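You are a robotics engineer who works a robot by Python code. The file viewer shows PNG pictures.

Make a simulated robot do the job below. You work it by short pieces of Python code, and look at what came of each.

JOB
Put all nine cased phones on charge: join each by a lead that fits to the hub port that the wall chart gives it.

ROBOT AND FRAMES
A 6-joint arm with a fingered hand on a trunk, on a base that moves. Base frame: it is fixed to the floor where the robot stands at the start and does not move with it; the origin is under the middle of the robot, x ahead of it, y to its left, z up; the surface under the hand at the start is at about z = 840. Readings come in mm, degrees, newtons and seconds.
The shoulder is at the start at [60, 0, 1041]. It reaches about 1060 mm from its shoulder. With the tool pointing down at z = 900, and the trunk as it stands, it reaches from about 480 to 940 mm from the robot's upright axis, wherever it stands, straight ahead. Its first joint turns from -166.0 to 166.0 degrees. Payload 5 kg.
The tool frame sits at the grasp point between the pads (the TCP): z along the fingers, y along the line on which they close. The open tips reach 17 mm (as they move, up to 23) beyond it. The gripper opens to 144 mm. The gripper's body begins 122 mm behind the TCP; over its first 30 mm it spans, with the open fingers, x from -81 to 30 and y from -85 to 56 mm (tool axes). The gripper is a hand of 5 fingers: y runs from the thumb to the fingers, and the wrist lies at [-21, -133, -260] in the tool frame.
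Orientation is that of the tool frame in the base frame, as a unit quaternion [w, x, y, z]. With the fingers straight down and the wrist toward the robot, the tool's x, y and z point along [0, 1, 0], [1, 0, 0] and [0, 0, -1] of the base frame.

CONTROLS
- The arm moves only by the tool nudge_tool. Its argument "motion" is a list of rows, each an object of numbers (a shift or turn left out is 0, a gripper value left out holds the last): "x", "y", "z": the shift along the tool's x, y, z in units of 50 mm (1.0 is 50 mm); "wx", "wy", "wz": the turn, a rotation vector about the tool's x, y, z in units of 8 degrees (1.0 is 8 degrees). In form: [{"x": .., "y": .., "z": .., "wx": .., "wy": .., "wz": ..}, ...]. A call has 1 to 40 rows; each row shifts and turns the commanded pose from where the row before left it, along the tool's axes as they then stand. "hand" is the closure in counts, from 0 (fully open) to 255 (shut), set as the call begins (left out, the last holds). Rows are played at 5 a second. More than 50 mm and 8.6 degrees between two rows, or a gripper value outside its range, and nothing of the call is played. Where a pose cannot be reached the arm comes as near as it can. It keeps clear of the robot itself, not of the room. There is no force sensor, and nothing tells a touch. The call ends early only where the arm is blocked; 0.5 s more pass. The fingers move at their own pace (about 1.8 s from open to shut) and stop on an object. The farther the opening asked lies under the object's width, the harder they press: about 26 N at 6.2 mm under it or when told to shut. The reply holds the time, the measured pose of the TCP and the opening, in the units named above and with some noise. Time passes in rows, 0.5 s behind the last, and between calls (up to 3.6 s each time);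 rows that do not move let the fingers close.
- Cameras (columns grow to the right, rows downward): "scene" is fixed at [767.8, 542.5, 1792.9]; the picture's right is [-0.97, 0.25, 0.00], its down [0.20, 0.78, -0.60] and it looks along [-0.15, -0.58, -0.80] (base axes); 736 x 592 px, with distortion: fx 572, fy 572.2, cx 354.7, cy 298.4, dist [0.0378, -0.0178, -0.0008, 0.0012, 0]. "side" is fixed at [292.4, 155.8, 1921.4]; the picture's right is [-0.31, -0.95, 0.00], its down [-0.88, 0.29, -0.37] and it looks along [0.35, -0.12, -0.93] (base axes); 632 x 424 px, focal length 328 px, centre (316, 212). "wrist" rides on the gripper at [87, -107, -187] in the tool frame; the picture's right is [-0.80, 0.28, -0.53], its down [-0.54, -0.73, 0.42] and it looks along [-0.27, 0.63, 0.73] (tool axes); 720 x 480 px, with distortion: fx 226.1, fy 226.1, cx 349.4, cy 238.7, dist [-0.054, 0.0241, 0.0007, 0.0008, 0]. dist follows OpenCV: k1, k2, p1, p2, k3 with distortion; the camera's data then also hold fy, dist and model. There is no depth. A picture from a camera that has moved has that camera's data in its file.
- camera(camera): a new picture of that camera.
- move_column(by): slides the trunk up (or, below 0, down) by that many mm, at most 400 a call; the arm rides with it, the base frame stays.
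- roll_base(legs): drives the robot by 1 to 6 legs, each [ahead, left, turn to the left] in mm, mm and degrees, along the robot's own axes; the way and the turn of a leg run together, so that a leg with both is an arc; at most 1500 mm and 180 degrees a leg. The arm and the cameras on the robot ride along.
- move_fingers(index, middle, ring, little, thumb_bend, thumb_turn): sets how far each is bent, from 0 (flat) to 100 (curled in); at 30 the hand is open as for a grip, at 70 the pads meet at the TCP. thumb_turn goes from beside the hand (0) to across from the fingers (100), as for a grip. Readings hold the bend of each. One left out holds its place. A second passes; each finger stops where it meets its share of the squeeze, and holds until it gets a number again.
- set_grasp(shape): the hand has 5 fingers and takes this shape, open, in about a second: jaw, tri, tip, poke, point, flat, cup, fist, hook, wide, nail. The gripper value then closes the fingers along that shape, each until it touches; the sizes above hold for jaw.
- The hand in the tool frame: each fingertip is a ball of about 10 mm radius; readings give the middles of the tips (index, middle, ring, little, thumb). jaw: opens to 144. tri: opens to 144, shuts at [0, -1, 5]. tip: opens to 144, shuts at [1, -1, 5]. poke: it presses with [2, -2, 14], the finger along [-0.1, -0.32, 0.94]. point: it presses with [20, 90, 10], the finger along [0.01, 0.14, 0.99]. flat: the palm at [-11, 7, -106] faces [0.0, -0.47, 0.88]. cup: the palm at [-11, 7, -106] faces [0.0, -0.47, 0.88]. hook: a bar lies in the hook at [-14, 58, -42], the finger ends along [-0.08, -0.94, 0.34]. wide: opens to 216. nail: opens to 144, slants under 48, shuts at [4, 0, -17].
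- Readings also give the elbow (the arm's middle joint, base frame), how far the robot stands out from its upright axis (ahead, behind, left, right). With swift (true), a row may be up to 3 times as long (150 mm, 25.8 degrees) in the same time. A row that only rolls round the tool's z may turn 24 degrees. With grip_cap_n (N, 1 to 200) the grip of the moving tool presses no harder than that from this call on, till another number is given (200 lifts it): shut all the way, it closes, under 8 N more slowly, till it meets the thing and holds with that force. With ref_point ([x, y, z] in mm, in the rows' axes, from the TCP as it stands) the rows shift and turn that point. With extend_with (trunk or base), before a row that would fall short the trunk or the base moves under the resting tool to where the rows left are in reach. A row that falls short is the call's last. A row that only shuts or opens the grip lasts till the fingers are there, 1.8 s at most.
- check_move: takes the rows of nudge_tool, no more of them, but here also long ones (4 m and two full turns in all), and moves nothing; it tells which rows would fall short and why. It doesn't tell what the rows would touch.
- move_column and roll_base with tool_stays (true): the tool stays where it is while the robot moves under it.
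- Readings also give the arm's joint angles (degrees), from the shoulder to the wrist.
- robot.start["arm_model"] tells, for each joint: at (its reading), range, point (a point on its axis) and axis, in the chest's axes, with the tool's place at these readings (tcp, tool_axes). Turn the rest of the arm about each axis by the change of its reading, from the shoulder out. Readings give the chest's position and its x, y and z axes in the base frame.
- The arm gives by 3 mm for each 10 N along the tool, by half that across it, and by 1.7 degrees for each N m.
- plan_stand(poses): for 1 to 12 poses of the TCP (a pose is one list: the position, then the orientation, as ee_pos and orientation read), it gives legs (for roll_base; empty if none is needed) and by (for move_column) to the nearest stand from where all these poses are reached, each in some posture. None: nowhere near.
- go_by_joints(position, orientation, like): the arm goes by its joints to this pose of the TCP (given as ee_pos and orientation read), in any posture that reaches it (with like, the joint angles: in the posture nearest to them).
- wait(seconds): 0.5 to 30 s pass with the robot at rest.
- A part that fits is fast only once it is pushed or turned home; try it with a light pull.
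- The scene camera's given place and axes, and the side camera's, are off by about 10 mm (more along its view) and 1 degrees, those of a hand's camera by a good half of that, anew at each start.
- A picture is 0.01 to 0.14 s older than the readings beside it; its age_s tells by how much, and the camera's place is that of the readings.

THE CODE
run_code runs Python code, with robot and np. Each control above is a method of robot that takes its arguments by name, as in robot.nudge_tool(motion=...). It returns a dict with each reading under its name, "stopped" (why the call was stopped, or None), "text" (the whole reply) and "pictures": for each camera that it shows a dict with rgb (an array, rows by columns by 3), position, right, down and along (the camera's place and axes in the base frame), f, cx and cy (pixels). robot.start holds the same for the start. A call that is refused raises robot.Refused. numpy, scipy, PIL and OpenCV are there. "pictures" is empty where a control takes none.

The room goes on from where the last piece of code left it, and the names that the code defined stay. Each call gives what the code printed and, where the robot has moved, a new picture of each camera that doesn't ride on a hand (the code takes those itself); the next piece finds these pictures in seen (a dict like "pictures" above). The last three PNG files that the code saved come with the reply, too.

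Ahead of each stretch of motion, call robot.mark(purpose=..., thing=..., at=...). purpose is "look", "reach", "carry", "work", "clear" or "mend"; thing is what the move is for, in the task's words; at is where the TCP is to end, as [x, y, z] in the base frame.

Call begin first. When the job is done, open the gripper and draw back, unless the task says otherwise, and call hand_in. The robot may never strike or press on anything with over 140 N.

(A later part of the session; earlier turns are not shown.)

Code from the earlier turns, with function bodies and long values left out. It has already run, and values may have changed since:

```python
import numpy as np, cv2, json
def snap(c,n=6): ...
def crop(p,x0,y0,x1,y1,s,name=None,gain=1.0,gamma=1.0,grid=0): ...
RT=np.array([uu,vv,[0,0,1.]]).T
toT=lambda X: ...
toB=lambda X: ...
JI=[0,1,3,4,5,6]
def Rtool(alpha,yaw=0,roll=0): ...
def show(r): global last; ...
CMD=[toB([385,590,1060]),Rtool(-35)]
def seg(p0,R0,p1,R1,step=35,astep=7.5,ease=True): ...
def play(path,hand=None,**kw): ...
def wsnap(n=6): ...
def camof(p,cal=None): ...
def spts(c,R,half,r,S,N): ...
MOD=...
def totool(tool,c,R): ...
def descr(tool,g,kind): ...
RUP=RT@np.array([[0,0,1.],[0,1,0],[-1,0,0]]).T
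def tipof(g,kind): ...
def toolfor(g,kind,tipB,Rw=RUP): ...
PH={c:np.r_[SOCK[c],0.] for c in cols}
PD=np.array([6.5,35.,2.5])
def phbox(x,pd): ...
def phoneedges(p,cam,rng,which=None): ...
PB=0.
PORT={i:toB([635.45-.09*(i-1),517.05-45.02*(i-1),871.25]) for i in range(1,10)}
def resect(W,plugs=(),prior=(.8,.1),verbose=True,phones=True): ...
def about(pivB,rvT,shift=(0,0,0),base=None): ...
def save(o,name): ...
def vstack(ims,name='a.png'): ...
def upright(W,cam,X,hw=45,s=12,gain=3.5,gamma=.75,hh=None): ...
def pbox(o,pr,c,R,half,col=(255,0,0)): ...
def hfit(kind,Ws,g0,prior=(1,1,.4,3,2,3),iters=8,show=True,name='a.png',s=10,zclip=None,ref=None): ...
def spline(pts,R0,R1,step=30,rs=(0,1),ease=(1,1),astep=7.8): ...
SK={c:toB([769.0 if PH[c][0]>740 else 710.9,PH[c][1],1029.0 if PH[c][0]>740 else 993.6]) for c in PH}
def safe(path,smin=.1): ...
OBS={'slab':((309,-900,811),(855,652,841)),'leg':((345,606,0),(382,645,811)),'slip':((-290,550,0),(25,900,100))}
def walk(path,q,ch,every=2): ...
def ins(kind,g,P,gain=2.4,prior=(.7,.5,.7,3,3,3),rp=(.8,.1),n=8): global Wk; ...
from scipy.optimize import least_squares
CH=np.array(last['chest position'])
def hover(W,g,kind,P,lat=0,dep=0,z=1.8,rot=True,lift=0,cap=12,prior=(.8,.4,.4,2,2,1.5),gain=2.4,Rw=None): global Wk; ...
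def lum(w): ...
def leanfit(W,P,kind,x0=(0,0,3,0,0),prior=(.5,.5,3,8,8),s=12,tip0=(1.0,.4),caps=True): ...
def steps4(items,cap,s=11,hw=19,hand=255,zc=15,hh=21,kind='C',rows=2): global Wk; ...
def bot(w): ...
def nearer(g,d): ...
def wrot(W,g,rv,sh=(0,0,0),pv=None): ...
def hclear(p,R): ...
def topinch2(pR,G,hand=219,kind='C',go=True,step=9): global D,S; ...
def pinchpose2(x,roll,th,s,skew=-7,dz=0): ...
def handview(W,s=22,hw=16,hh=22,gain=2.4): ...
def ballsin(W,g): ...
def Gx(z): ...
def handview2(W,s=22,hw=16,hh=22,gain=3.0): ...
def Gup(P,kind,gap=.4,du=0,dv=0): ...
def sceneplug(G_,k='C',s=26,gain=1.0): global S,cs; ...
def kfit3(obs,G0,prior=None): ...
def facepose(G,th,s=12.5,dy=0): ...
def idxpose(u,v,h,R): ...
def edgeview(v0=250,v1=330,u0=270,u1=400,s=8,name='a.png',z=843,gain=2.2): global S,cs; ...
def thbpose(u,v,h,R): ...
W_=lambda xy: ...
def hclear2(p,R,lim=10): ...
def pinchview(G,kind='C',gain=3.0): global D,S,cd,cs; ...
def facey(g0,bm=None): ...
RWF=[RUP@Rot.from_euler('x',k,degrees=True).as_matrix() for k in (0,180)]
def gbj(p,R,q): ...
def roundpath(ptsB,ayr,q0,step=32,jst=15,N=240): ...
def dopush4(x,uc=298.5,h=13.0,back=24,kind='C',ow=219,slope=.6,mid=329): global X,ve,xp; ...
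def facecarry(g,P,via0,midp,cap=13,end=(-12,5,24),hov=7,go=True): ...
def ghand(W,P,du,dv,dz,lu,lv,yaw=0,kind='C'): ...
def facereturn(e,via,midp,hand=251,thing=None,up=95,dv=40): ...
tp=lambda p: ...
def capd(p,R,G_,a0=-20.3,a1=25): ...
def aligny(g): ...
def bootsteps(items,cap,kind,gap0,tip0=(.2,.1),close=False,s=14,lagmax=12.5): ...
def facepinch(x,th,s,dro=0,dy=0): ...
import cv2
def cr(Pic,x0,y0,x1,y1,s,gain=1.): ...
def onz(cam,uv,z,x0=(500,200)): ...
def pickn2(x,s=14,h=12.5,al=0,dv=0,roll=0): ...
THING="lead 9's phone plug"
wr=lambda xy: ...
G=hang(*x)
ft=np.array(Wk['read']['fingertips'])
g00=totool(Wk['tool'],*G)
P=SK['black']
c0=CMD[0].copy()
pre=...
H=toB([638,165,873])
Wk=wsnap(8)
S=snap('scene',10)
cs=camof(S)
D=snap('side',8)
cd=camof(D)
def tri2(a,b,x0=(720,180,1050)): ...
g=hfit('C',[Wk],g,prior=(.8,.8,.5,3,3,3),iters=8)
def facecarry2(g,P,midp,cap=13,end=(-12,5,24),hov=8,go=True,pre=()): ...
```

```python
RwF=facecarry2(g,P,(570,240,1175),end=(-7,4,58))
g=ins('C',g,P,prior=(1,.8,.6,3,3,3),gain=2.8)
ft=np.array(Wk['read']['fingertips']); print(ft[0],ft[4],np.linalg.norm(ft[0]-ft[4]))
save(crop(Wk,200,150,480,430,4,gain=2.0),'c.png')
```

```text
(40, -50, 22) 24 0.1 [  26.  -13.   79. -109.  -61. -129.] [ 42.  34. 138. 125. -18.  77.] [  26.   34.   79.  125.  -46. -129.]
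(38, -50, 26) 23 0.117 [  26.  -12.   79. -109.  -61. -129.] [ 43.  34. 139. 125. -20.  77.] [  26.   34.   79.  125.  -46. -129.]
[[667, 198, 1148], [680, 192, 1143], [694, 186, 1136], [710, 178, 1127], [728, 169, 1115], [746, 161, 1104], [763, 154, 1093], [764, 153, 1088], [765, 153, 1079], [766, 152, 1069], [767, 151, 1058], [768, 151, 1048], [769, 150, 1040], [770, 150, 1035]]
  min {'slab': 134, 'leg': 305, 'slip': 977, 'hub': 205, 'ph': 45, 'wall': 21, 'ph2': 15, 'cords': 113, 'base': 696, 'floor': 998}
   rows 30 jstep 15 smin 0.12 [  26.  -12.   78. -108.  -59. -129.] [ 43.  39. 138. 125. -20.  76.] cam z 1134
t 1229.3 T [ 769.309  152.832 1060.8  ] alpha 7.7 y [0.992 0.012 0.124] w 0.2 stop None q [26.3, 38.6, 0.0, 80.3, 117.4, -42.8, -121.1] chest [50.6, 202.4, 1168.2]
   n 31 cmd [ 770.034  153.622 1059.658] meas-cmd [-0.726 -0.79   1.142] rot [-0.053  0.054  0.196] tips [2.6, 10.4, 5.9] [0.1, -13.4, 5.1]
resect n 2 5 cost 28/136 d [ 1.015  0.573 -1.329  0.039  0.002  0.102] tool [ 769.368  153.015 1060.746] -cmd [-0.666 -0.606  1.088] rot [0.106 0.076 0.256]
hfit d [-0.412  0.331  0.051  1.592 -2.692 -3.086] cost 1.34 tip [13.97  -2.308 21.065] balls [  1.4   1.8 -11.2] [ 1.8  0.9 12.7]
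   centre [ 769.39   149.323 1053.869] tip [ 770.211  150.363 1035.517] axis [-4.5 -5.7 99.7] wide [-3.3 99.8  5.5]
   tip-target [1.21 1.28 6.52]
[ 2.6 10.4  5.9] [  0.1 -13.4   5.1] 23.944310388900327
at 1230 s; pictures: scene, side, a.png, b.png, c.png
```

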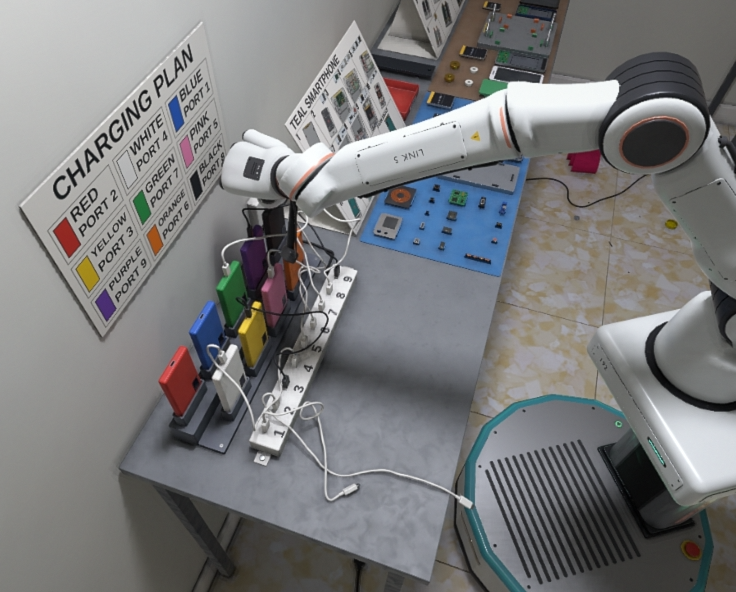

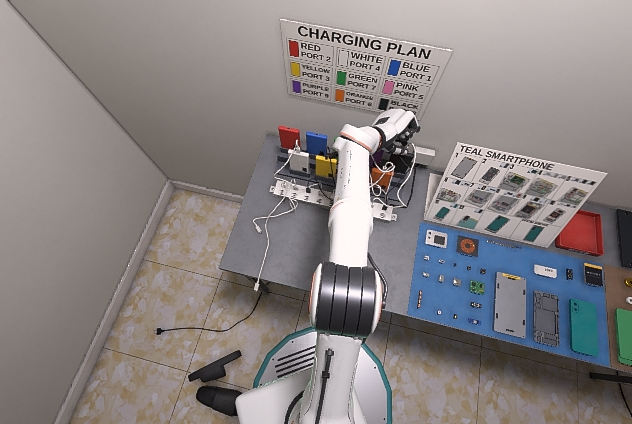

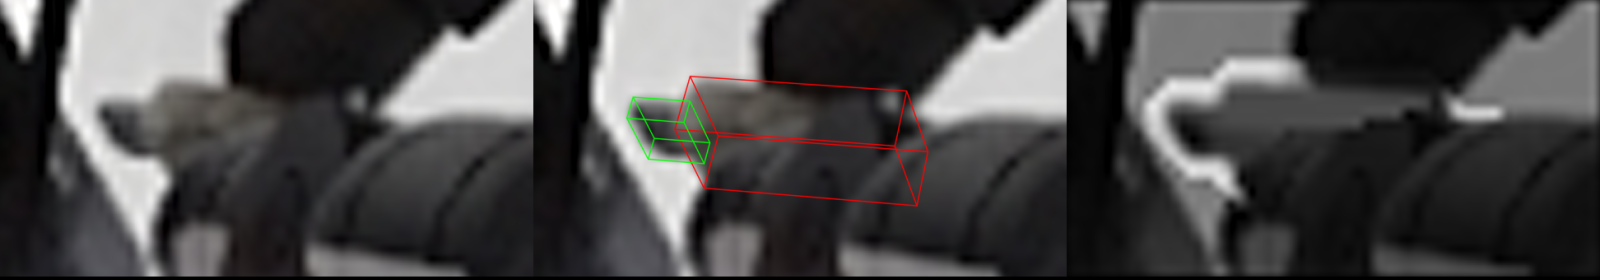

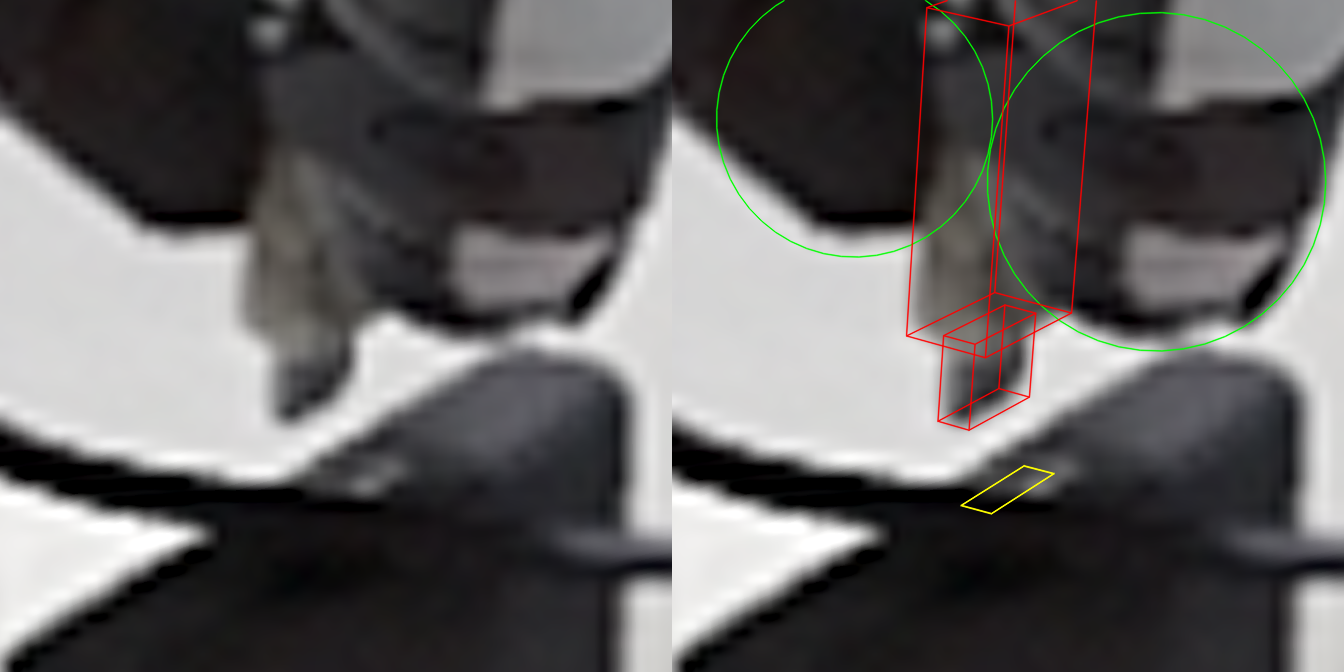

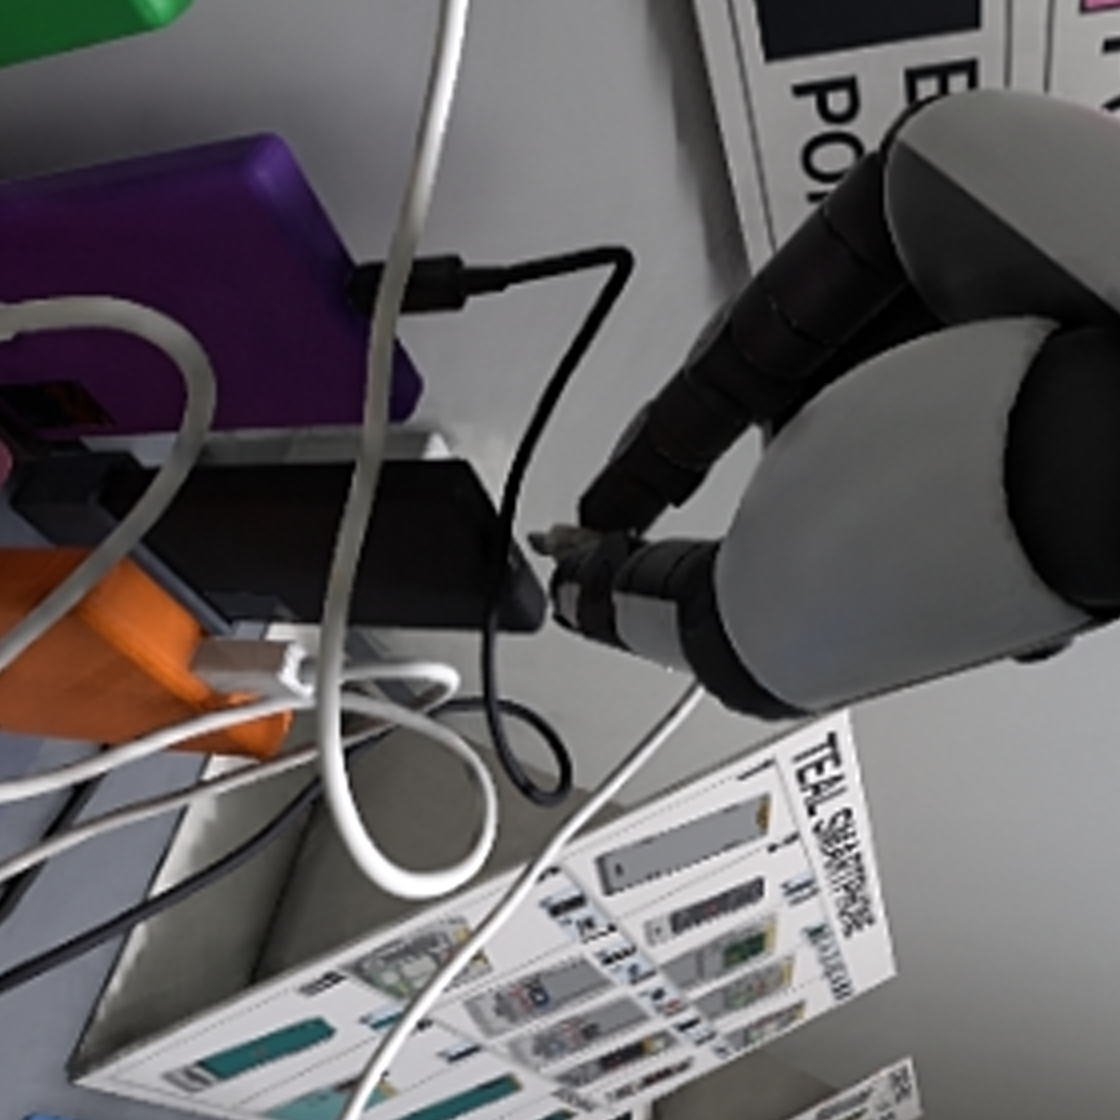

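```python
def phchk(W,col,P,hw=30,hh=24,s=12,gain=3.0,name='b.png',dz=0):
    cam=W['camr']; im,pr,sc=upright(W,cam,P+[0,0,dz],hw=hw,hh=hh,s=s,gain=gain); o=im.copy()
    for e in phoneedges(W,cam,1.3):
        Xs=spts(*phbox(PH[e['c']],PD),e['S'],e['N']); r_=((cam.proj(Xs)-e['q'])*e['nn']).sum(1)+PB
        print(e['c'],len(r_),'mean %.2f sd %.2f'%(r_.mean(),r_.std()), r_.round(1) if e['c']==col else '')
        if e['c']==col:
            for q_ in pr(Xs): cv2.circle(o,(int(q_[0]),int(q_[1])),2,(0,255,255),-1)
    pbox(o,pr,P,RT,np.array([1.3,4.2,0]),(255,255,0)); pbox(o,pr,P,RT,np.array([2.4,5.3,0]),(255,128,0))
    save(np.hstack([im,o]),name)
Wk=wsnap(20); resect(Wk); phchk(Wk,'black',P,hw=20,hh=16,s=22,gain=3.4)
b=leanfit(Wk,SK['purple'],'B',x0=(0,0,.5,0,0),tip0=(0,0),prior=(.5,.5,3,3,3),caps=False,s=10)
o=leanfit(Wk,SK['orange'],'C',x0=(0,0,.5,0,0),tip0=(0,0),prior=(.5,.5,3,3,3),caps=False,s=10)
vstack([b[1],o[1]],'a.png')
```

```text
resect n 2 5 cost 30/135 d [ 1.02   0.587 -1.313  0.045  0.001  0.1  ] tool [ 769.395  152.998 1060.74 ] -cmd [-0.639 -0.624  1.082] rot [0.106 0.079 0.26 ]
green 23 mean -0.10 sd 0.14 
black 34 mean 0.04 sd 0.30 [-0.1  0.  -0.2 -0.2 -0.   0.  -0.   0.   0.1 -0.   0.1 -0.1 -0.1 -0.2 -0.1 -0.2 -0.2 -0.1 -1.   0.6  0.1 -0.1 -0.1 -0.2 -0.2  0.2  0.3  0.3  0.4  0.5  0.5
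  0.2  0.4  0.6]
pink 29 mean 0.28 sd 0.27 
orange 22 mean 0.11 sd 0.44 
purple 18 mean -0.19 sd 0.51 
tip -0.18 0.12 gap 2.58 lean u -3.1 v 1.9 cost 2.95
tip -0.38 0.02 gap 0.07 lean u -0.6 v 0.5 cost 2.56
at 1230 s; pictures: b.png, a.png
```

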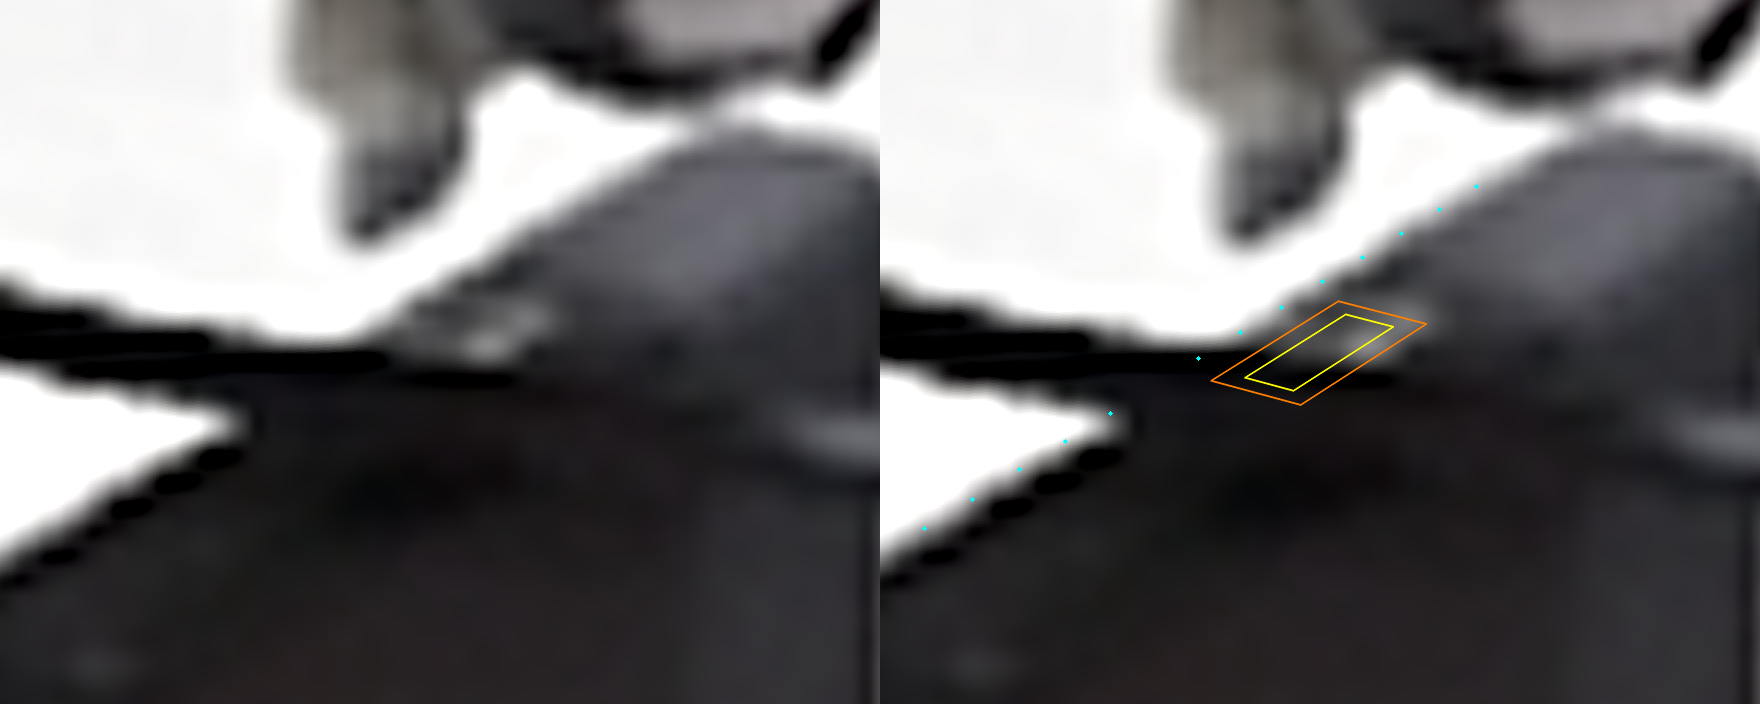

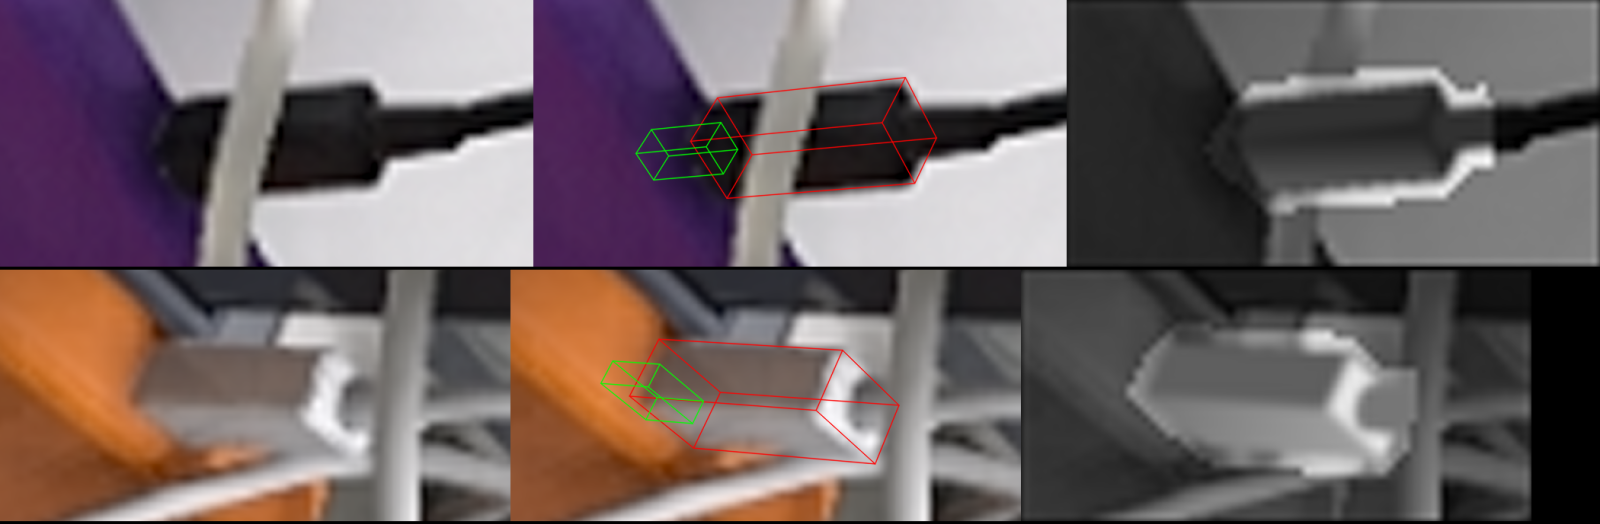

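```python
g=hfit('C',[Wk],g,prior=(.6,.5,.4,2,2,2),s=12,iters=8,zclip=P[2],show=False)
g=hover(Wk,g,'C',P,z=2.3,cap=13,Rw=RwF,prior=(.5,.3,.3,1,1.5,1.5),gain=3.0)
```

```text
hfit d [-0.002  0.04   0.058  0.105 -0.244 -0.197] cost 1.24 tip [14.048 -2.29  20.997] balls [  1.3   1.8 -11.3] [ 1.9  0.8 12.6]
   rows 3 jstep 4 smin 0.24 [  25.   41.   75.  120.  -50. -124.] [  26.   42.   78.  122.  -46. -123.] cam z 1124
t 1230.4 T [ 770.677  153.478 1055.2  ] alpha 3.3 y [ 0.997 -0.017  0.073] w 0.2 stop None q [25.1, 41.9, 0.0, 75.6, 122.2, -49.2, -124.6] chest [51.1, 202.3, 1168.2]
   n 3 cmd [ 770.144  153.756 1055.255] meas-cmd [ 0.533 -0.277 -0.055] rot [0.19  0.168 0.191] tips [2.6, 10.4, 5.9] [0.1, -13.4, 5.1]
resect n 2 5 cost 33/117 d [ 1.239  0.075 -1.644  0.01   0.005  0.063] tool [ 769.789  152.703 1056.45 ] -cmd [-0.354 -1.053  1.195] rot [0.223 0.09  0.316]
hfit d [-0.079  0.065  0.045 -0.135  0.08   0.218] cost 1.47 tip [14.094 -2.366 21.055] balls [  1.4   1.7 -11.3] [ 1.9  0.7 12.6]
   centre [ 769.244  148.733 1049.727] tip [ 769.219  148.696 1031.327] axis [  0.1   0.2 100. ] wide [  0.1 100.   -0.2]
   tip-target [ 0.22 -0.39  2.33] lat 0.03 dep 0.45 w 0.2
at 1231 s; pictures: scene, side, a.png
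```

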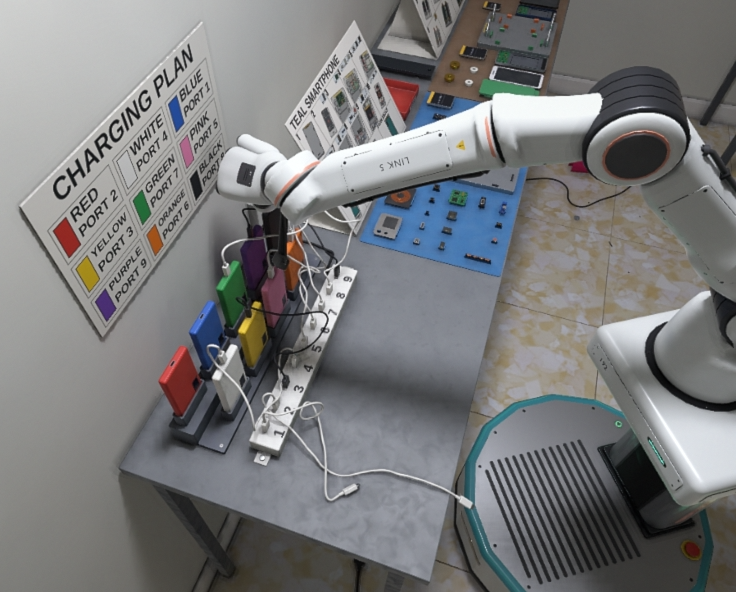

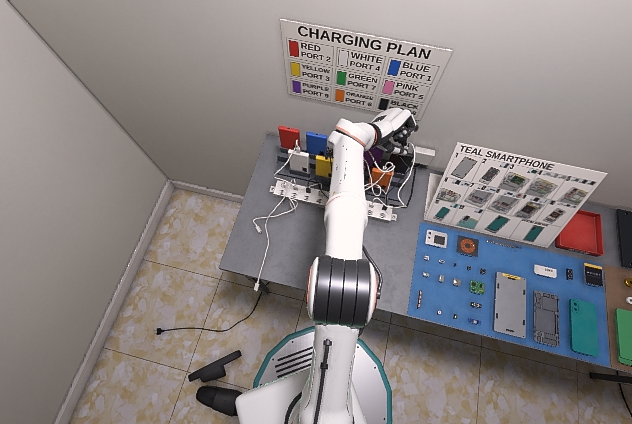

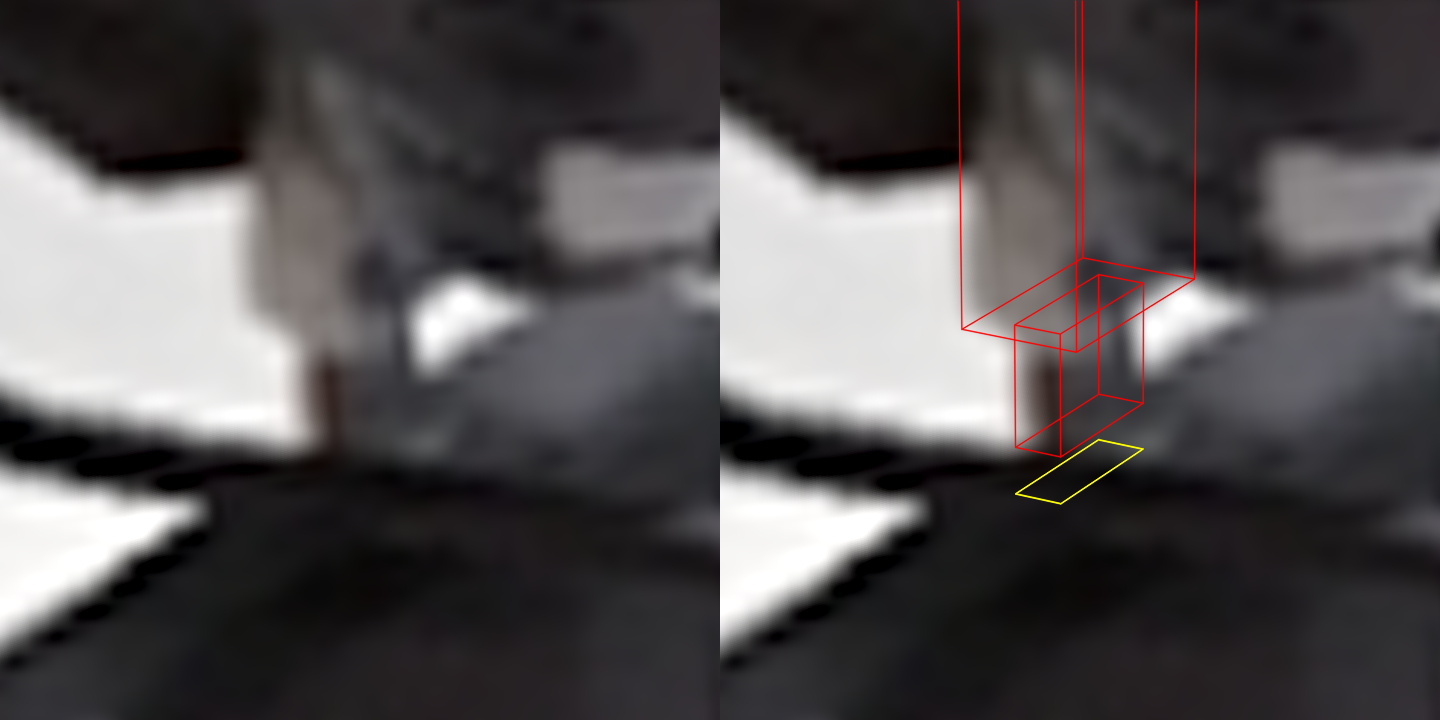

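```python
p0,R0=CMD[0].copy(),CMD[1].copy(); piv=P.copy()
robot.mark(purpose='work',thing=THING,at=list(p0+[0,0,-10]))
steps4([((-.2,.3,-2.5),(0,0,0)),((-.2,.3,-5),(0,0,0)),((-.2,.3,-7.5),(0,0,0))],13)
```

```text
(-0.2, 0.3, -2.5) (0, 0, 0) t 1231.5 z 1055.3 lag [-0.1 -0.5  2.5] w 0.2 [ 2.6 10.4  5.9] [  0.2 -12.2   5.1] balls [11.7  2.2 21. ] [-11.1   1.3  21.5]
(-0.2, 0.3, -5) (0, 0, 0) t 1232.5 z 1054.0 lag [-0.6  0.1  3.7] w 0.2 [ 2.6 10.4  5.9] [  0.2 -12.2   5.1] balls [11.2  2.8 19.7] [-11.5   1.9  20.2]
(-0.2, 0.3, -7.5) (0, 0, 0) t 1233.6 z 1052.8 lag [0.4 0.8 5. ] w 0.2 [ 1.4 11.4  7.6] [ -1.2 -11.3   4.1] balls [13.1  1.5 18.1] [-9.8  2.3 20.7]
at 1234 s; pictures: scene, side, a.png
```

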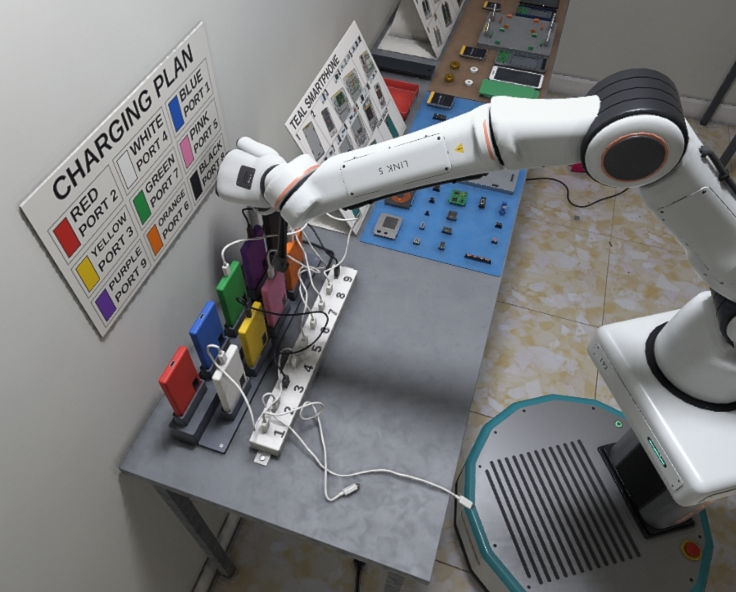

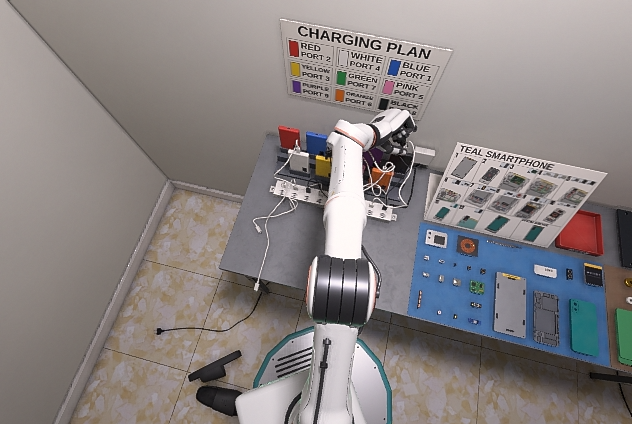

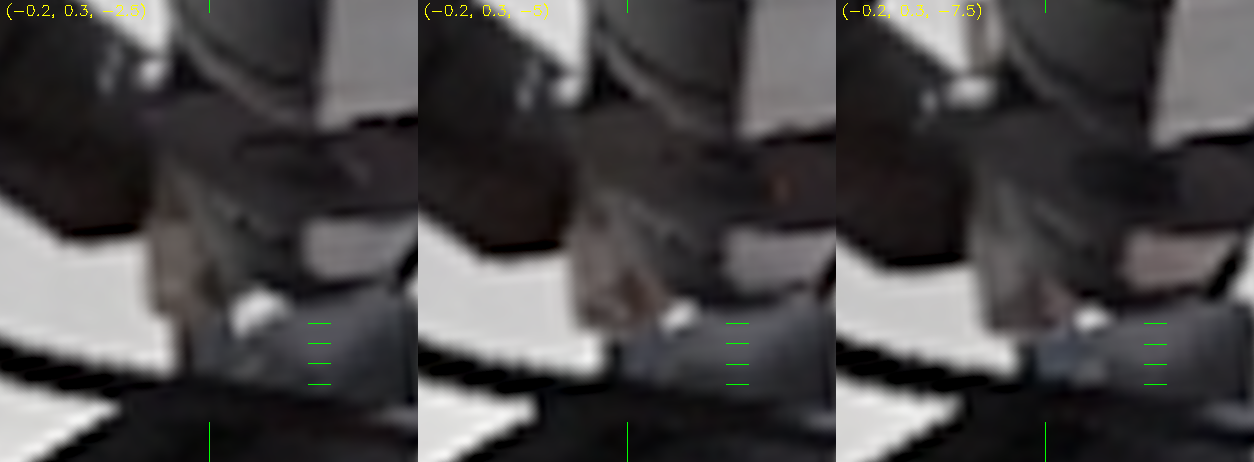

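```python
steps4([((-1.3,-.6,-8.2),(0,0,0)),((-2.0,-1.2,-9.5),(0,0,0)),((-2.2,-1.4,-11),(0,0,0))],14)
```

```text
(-1.3, -0.6, -8.2) (0, 0, 0) t 1234.4 z 1052.7 lag [0.6 1.3 5.7] w 0.2 [ 1.4 11.4  7.6] [ -1.2 -11.3   4.1] balls [12.3  1.1 18.1] [-10.7   1.8  20.6]
(-2.0, -1.2, -9.5) (0, 0, 0) t 1235.4 z 1052.7 lag [1.2 1.5 7. ] w 0.2 [ 1.4 11.4  7.6] [ -1.2 -11.3   4.1] balls [12.2  0.7 18.1] [-10.8   1.4  20.6]
(-2.2, -1.4, -11) (0, 0, 0) t 1236.0 z 1051.7 lag [1.1 1.7 7.5] w 0.2 [ 1.4 11.4  7.6] [ -1.2 -11.3   4.1] balls [11.9  0.7 17.1] [-11.    1.4  19.6]
at 1236 s; pictures: scene, side, a.png
```

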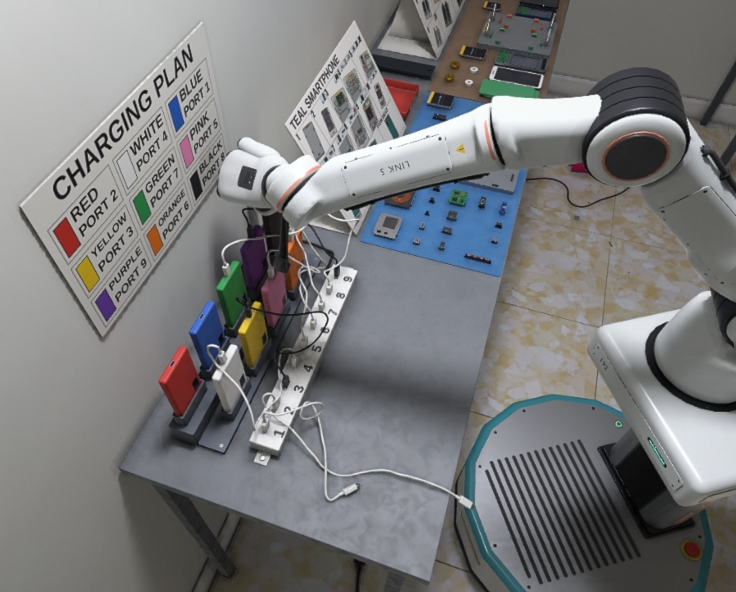

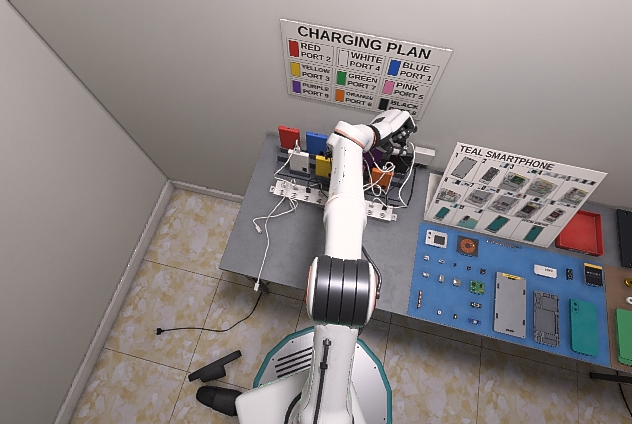

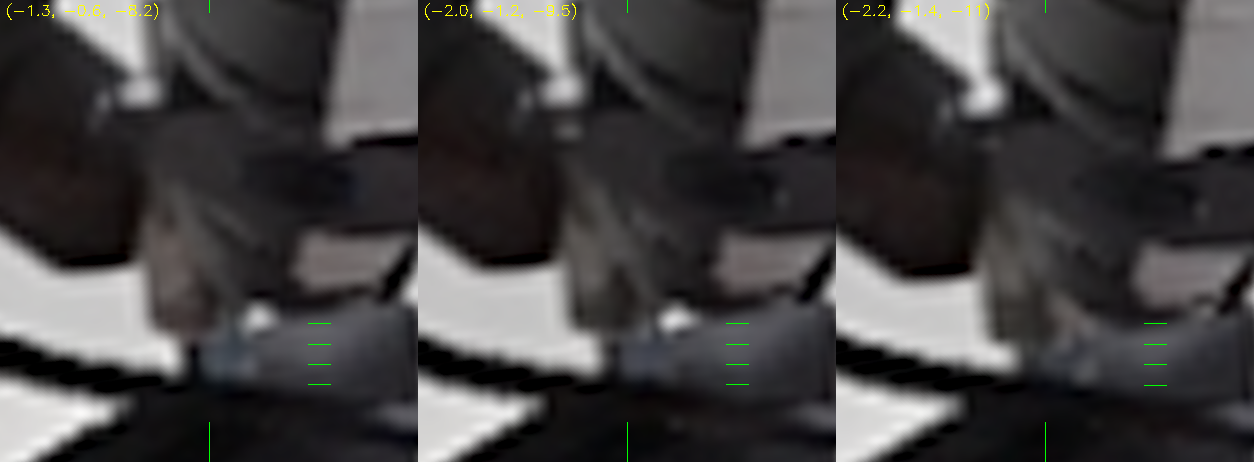

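```python
steps4([((-2.8,-1.6,-12.3),(0,0,0)),((-3.1,-1.7,-13.7),(0,0,0)),((-3.1,-1.7,-15.2),(0,0,0))],14)
```

```text
(-2.8, -1.6, -12.3) (0, 0, 0) t 1236.9 z 1051.0 lag [1.1 1.5 8.1] w 0.2 [ 1.4 11.4  7.6] [ -0.3 -11.3   4.2] balls [11.3  0.3 16.5] [-11.6   1.6  18.2]
(-3.1, -1.7, -13.7) (0, 0, 0) t 1237.5 z 1048.0 lag [0.2 1.1 6.5] w 0.2 [ 1.4 11.4  7.6] [  0.9 -10.9   3.4] balls [10.1 -0.3 13.4] [-12.4   2.5  15. ]
(-3.1, -1.7, -15.2) (0, 0, 0) t 1238.1 z 1047.9 lag [0.2 1.  7.9] w 0.2 [ 1.4 11.4  7.6] [  0.9 -10.9   3.4] balls [10.1 -0.3 13.3] [-12.4   2.5  14.9]
at 1238 s; pictures: scene, side, a.png
```

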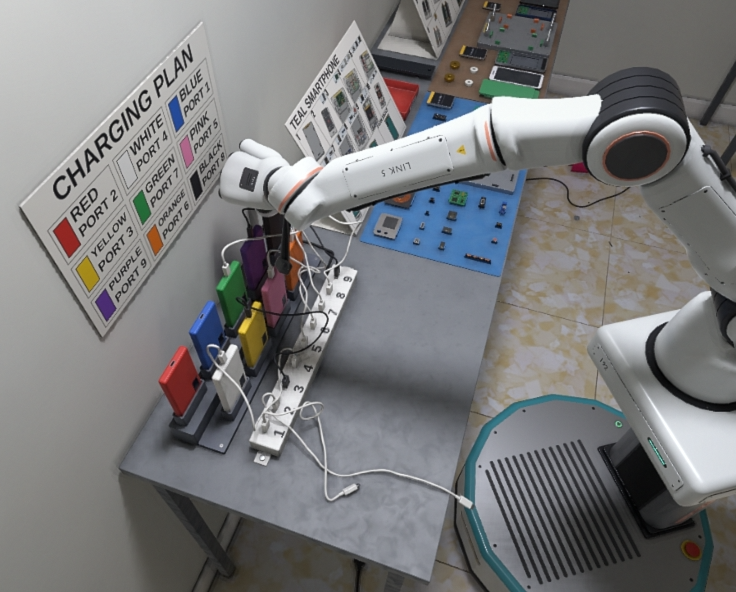

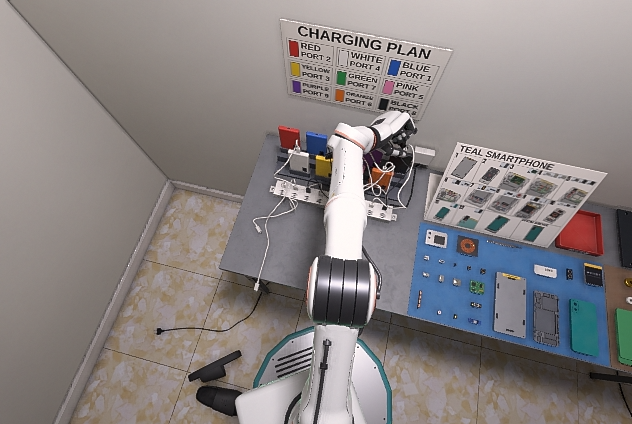

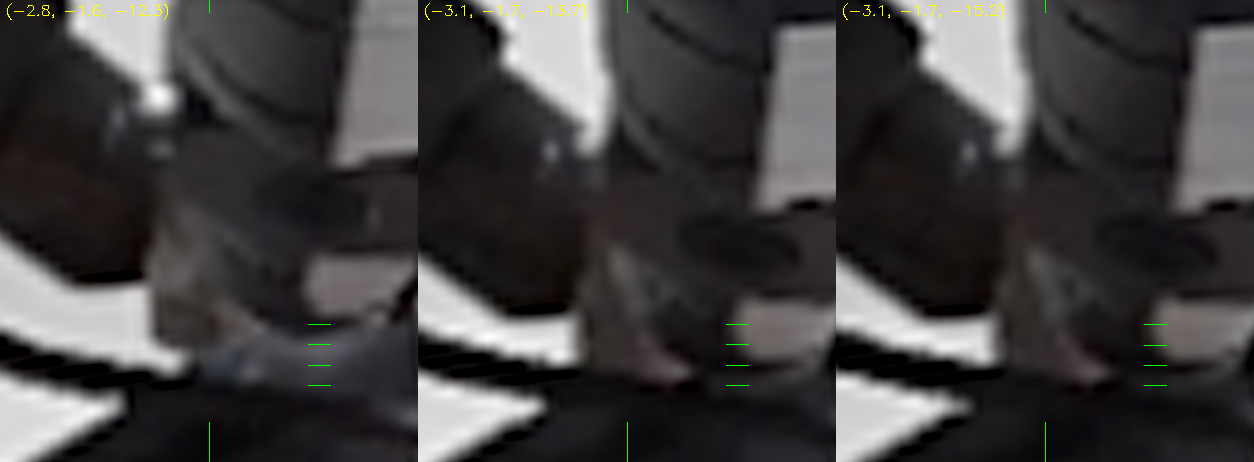

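```python
steps4([((-2.2,-1.6,-16.5),(0,0,0)),((-2.0,-1.6,-18),(0,0,0))],15)
a=leanfit(Wk,P,'C',x0=(0,0,.5,0,0),tip0=(0,0),prior=(.3,.3,3,2,2))
```

```text
(-2.2, -1.6, -16.5) (0, 0, 0) t 1238.7 z 1047.6 lag [0.1 0.8 8.9] w 0.2 [ 1.4 11.4  7.6] [  0.2 -11.7   4.1] balls [10.9 -0.5 13.1] [-12.4   1.3  14.6]
(-2.0, -1.6, -18) (0, 0, 0) t 1239.4 z 1047.5 lag [ 0.3  1.  10.3] w 0.2 [ 2.8 11.1  6.8] [  0.2 -11.8   4.3] balls [11.   1.3 12.6] [-12.1   1.4  14.3]
tip 0.01 -0.02 gap 0.23 lean u 0.8 v 0.4 cost 0.93
at 1240 s; pictures: scene, side, a.png
```

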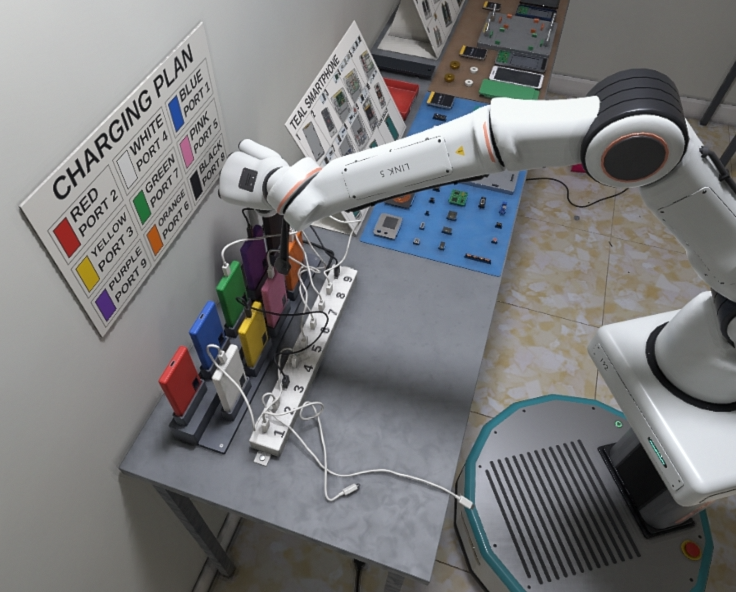

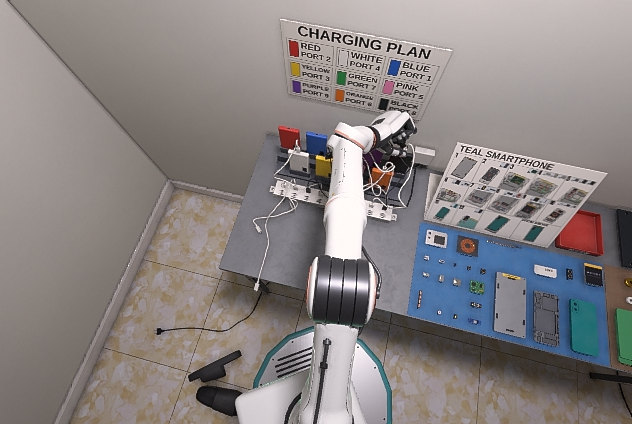

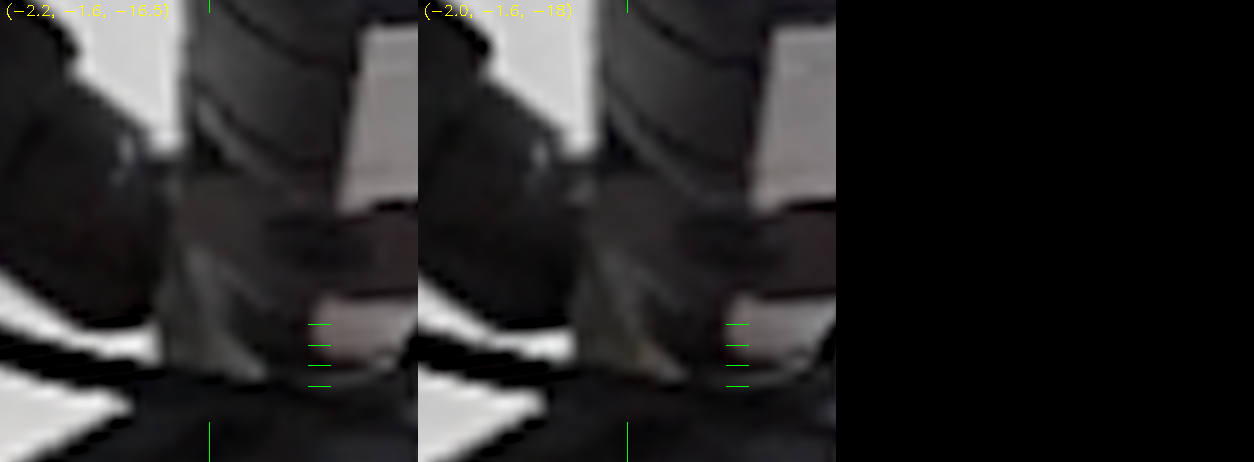

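```python
pp=about(piv,(0,0,0),(-1.2,-.2,-9.2),(p0,R0))
robot.mark(purpose='clear',thing=THING,at=list(pp[0]))
play([pp],hand=255,grip_cap_n=12); play([pp]*2,hand=222)
Wk=wsnap(20); resect(Wk)
a=leanfit(Wk,P,'C',x0=(0,0,.5,0,0),tip0=(0,0),prior=(.3,.3,3,2,2))
b=leanfit(Wk,SK['purple'],'B',x0=(0,0,.5,0,0),tip0=(0,0),prior=(.4,.4,3,3,3),caps=False)
vstack([a[1],b[1]],'a.png')
Pp=SK['purple']; im,pr,sc=upright(Wk,Wk['camr'],Pp+[0,0,12],hw=22,hh=24,s=18,gain=3.2); o=im.copy(); m=MOD['B']; print(m)
pbox(o,pr,Pp+[0,0,m[0]],RUP,m[:3],(255,0,0)); pbox(o,pr,Pp,RT,np.array([2.,2,0]),(255,255,0))
for e_ in phoneedges(Wk,Wk['camr'],1.3,['purple']):
    for q_ in pr(spts(*phbox(PH['purple'],PD),e_['S'],e_['N'])): cv2.circle(o,(int(q_[0]),int(q_[1])),2,(0,255,255),-1)
save(np.hstack([im,o]),'b.png')
```

```text
t 1240.3 T [ 768.029  152.6   1047.1  ] alpha 3.5 y [ 0.997 -0.016  0.075] w 0.2 stop None q [25.0, 42.2, 0.0, 76.3, 121.0, -48.7, -123.3] chest [50.1, 202.6, 1168.8]
   n 1 cmd [ 768.944  153.556 1046.055] meas-cmd [-0.914 -0.956  1.045] rot [0.229 0.023 0.249] tips [1.8, 9.6, 5.9] [1.5, -12.8, 3.4]
t 1242.1 T [ 768.593  153.202 1046.8  ] alpha 3.5 y [ 0.997 -0.016  0.075] w 20.0 stop None q [25.1, 42.2, 0.0, 76.3, 120.8, -48.7, -123.1] chest [49.6, 200.8, 1168.5]
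   n 2 cmd [ 768.944  153.556 1046.055] meas-cmd [-0.351 -0.353  0.745] rot [0.229 0.023 0.249] tips [1.2, 20.4, 5.7] [-0.8, -21.1, 3.6]
resect n 2 5 cost 40/120 d [ 0.787  1.019 -0.33   0.206 -0.137  0.118] tool [ 769.008  152.781 1047.529] -cmd [ 0.064 -0.775  1.474] rot [0.354 0.165 0.505]
tip -0.19 -0.23 gap -0.01 lean u -0.9 v 0.1 cost 2.48
tip -0.00 0.22 gap 2.20 lean u -2.5 v 1.4 cost 2.98
[11.3   4.    3.4   1.    9.    1.9   1.9   1.85  2.1   7.  ]
at 1242 s; pictures: scene, side, a.png, b.png
```

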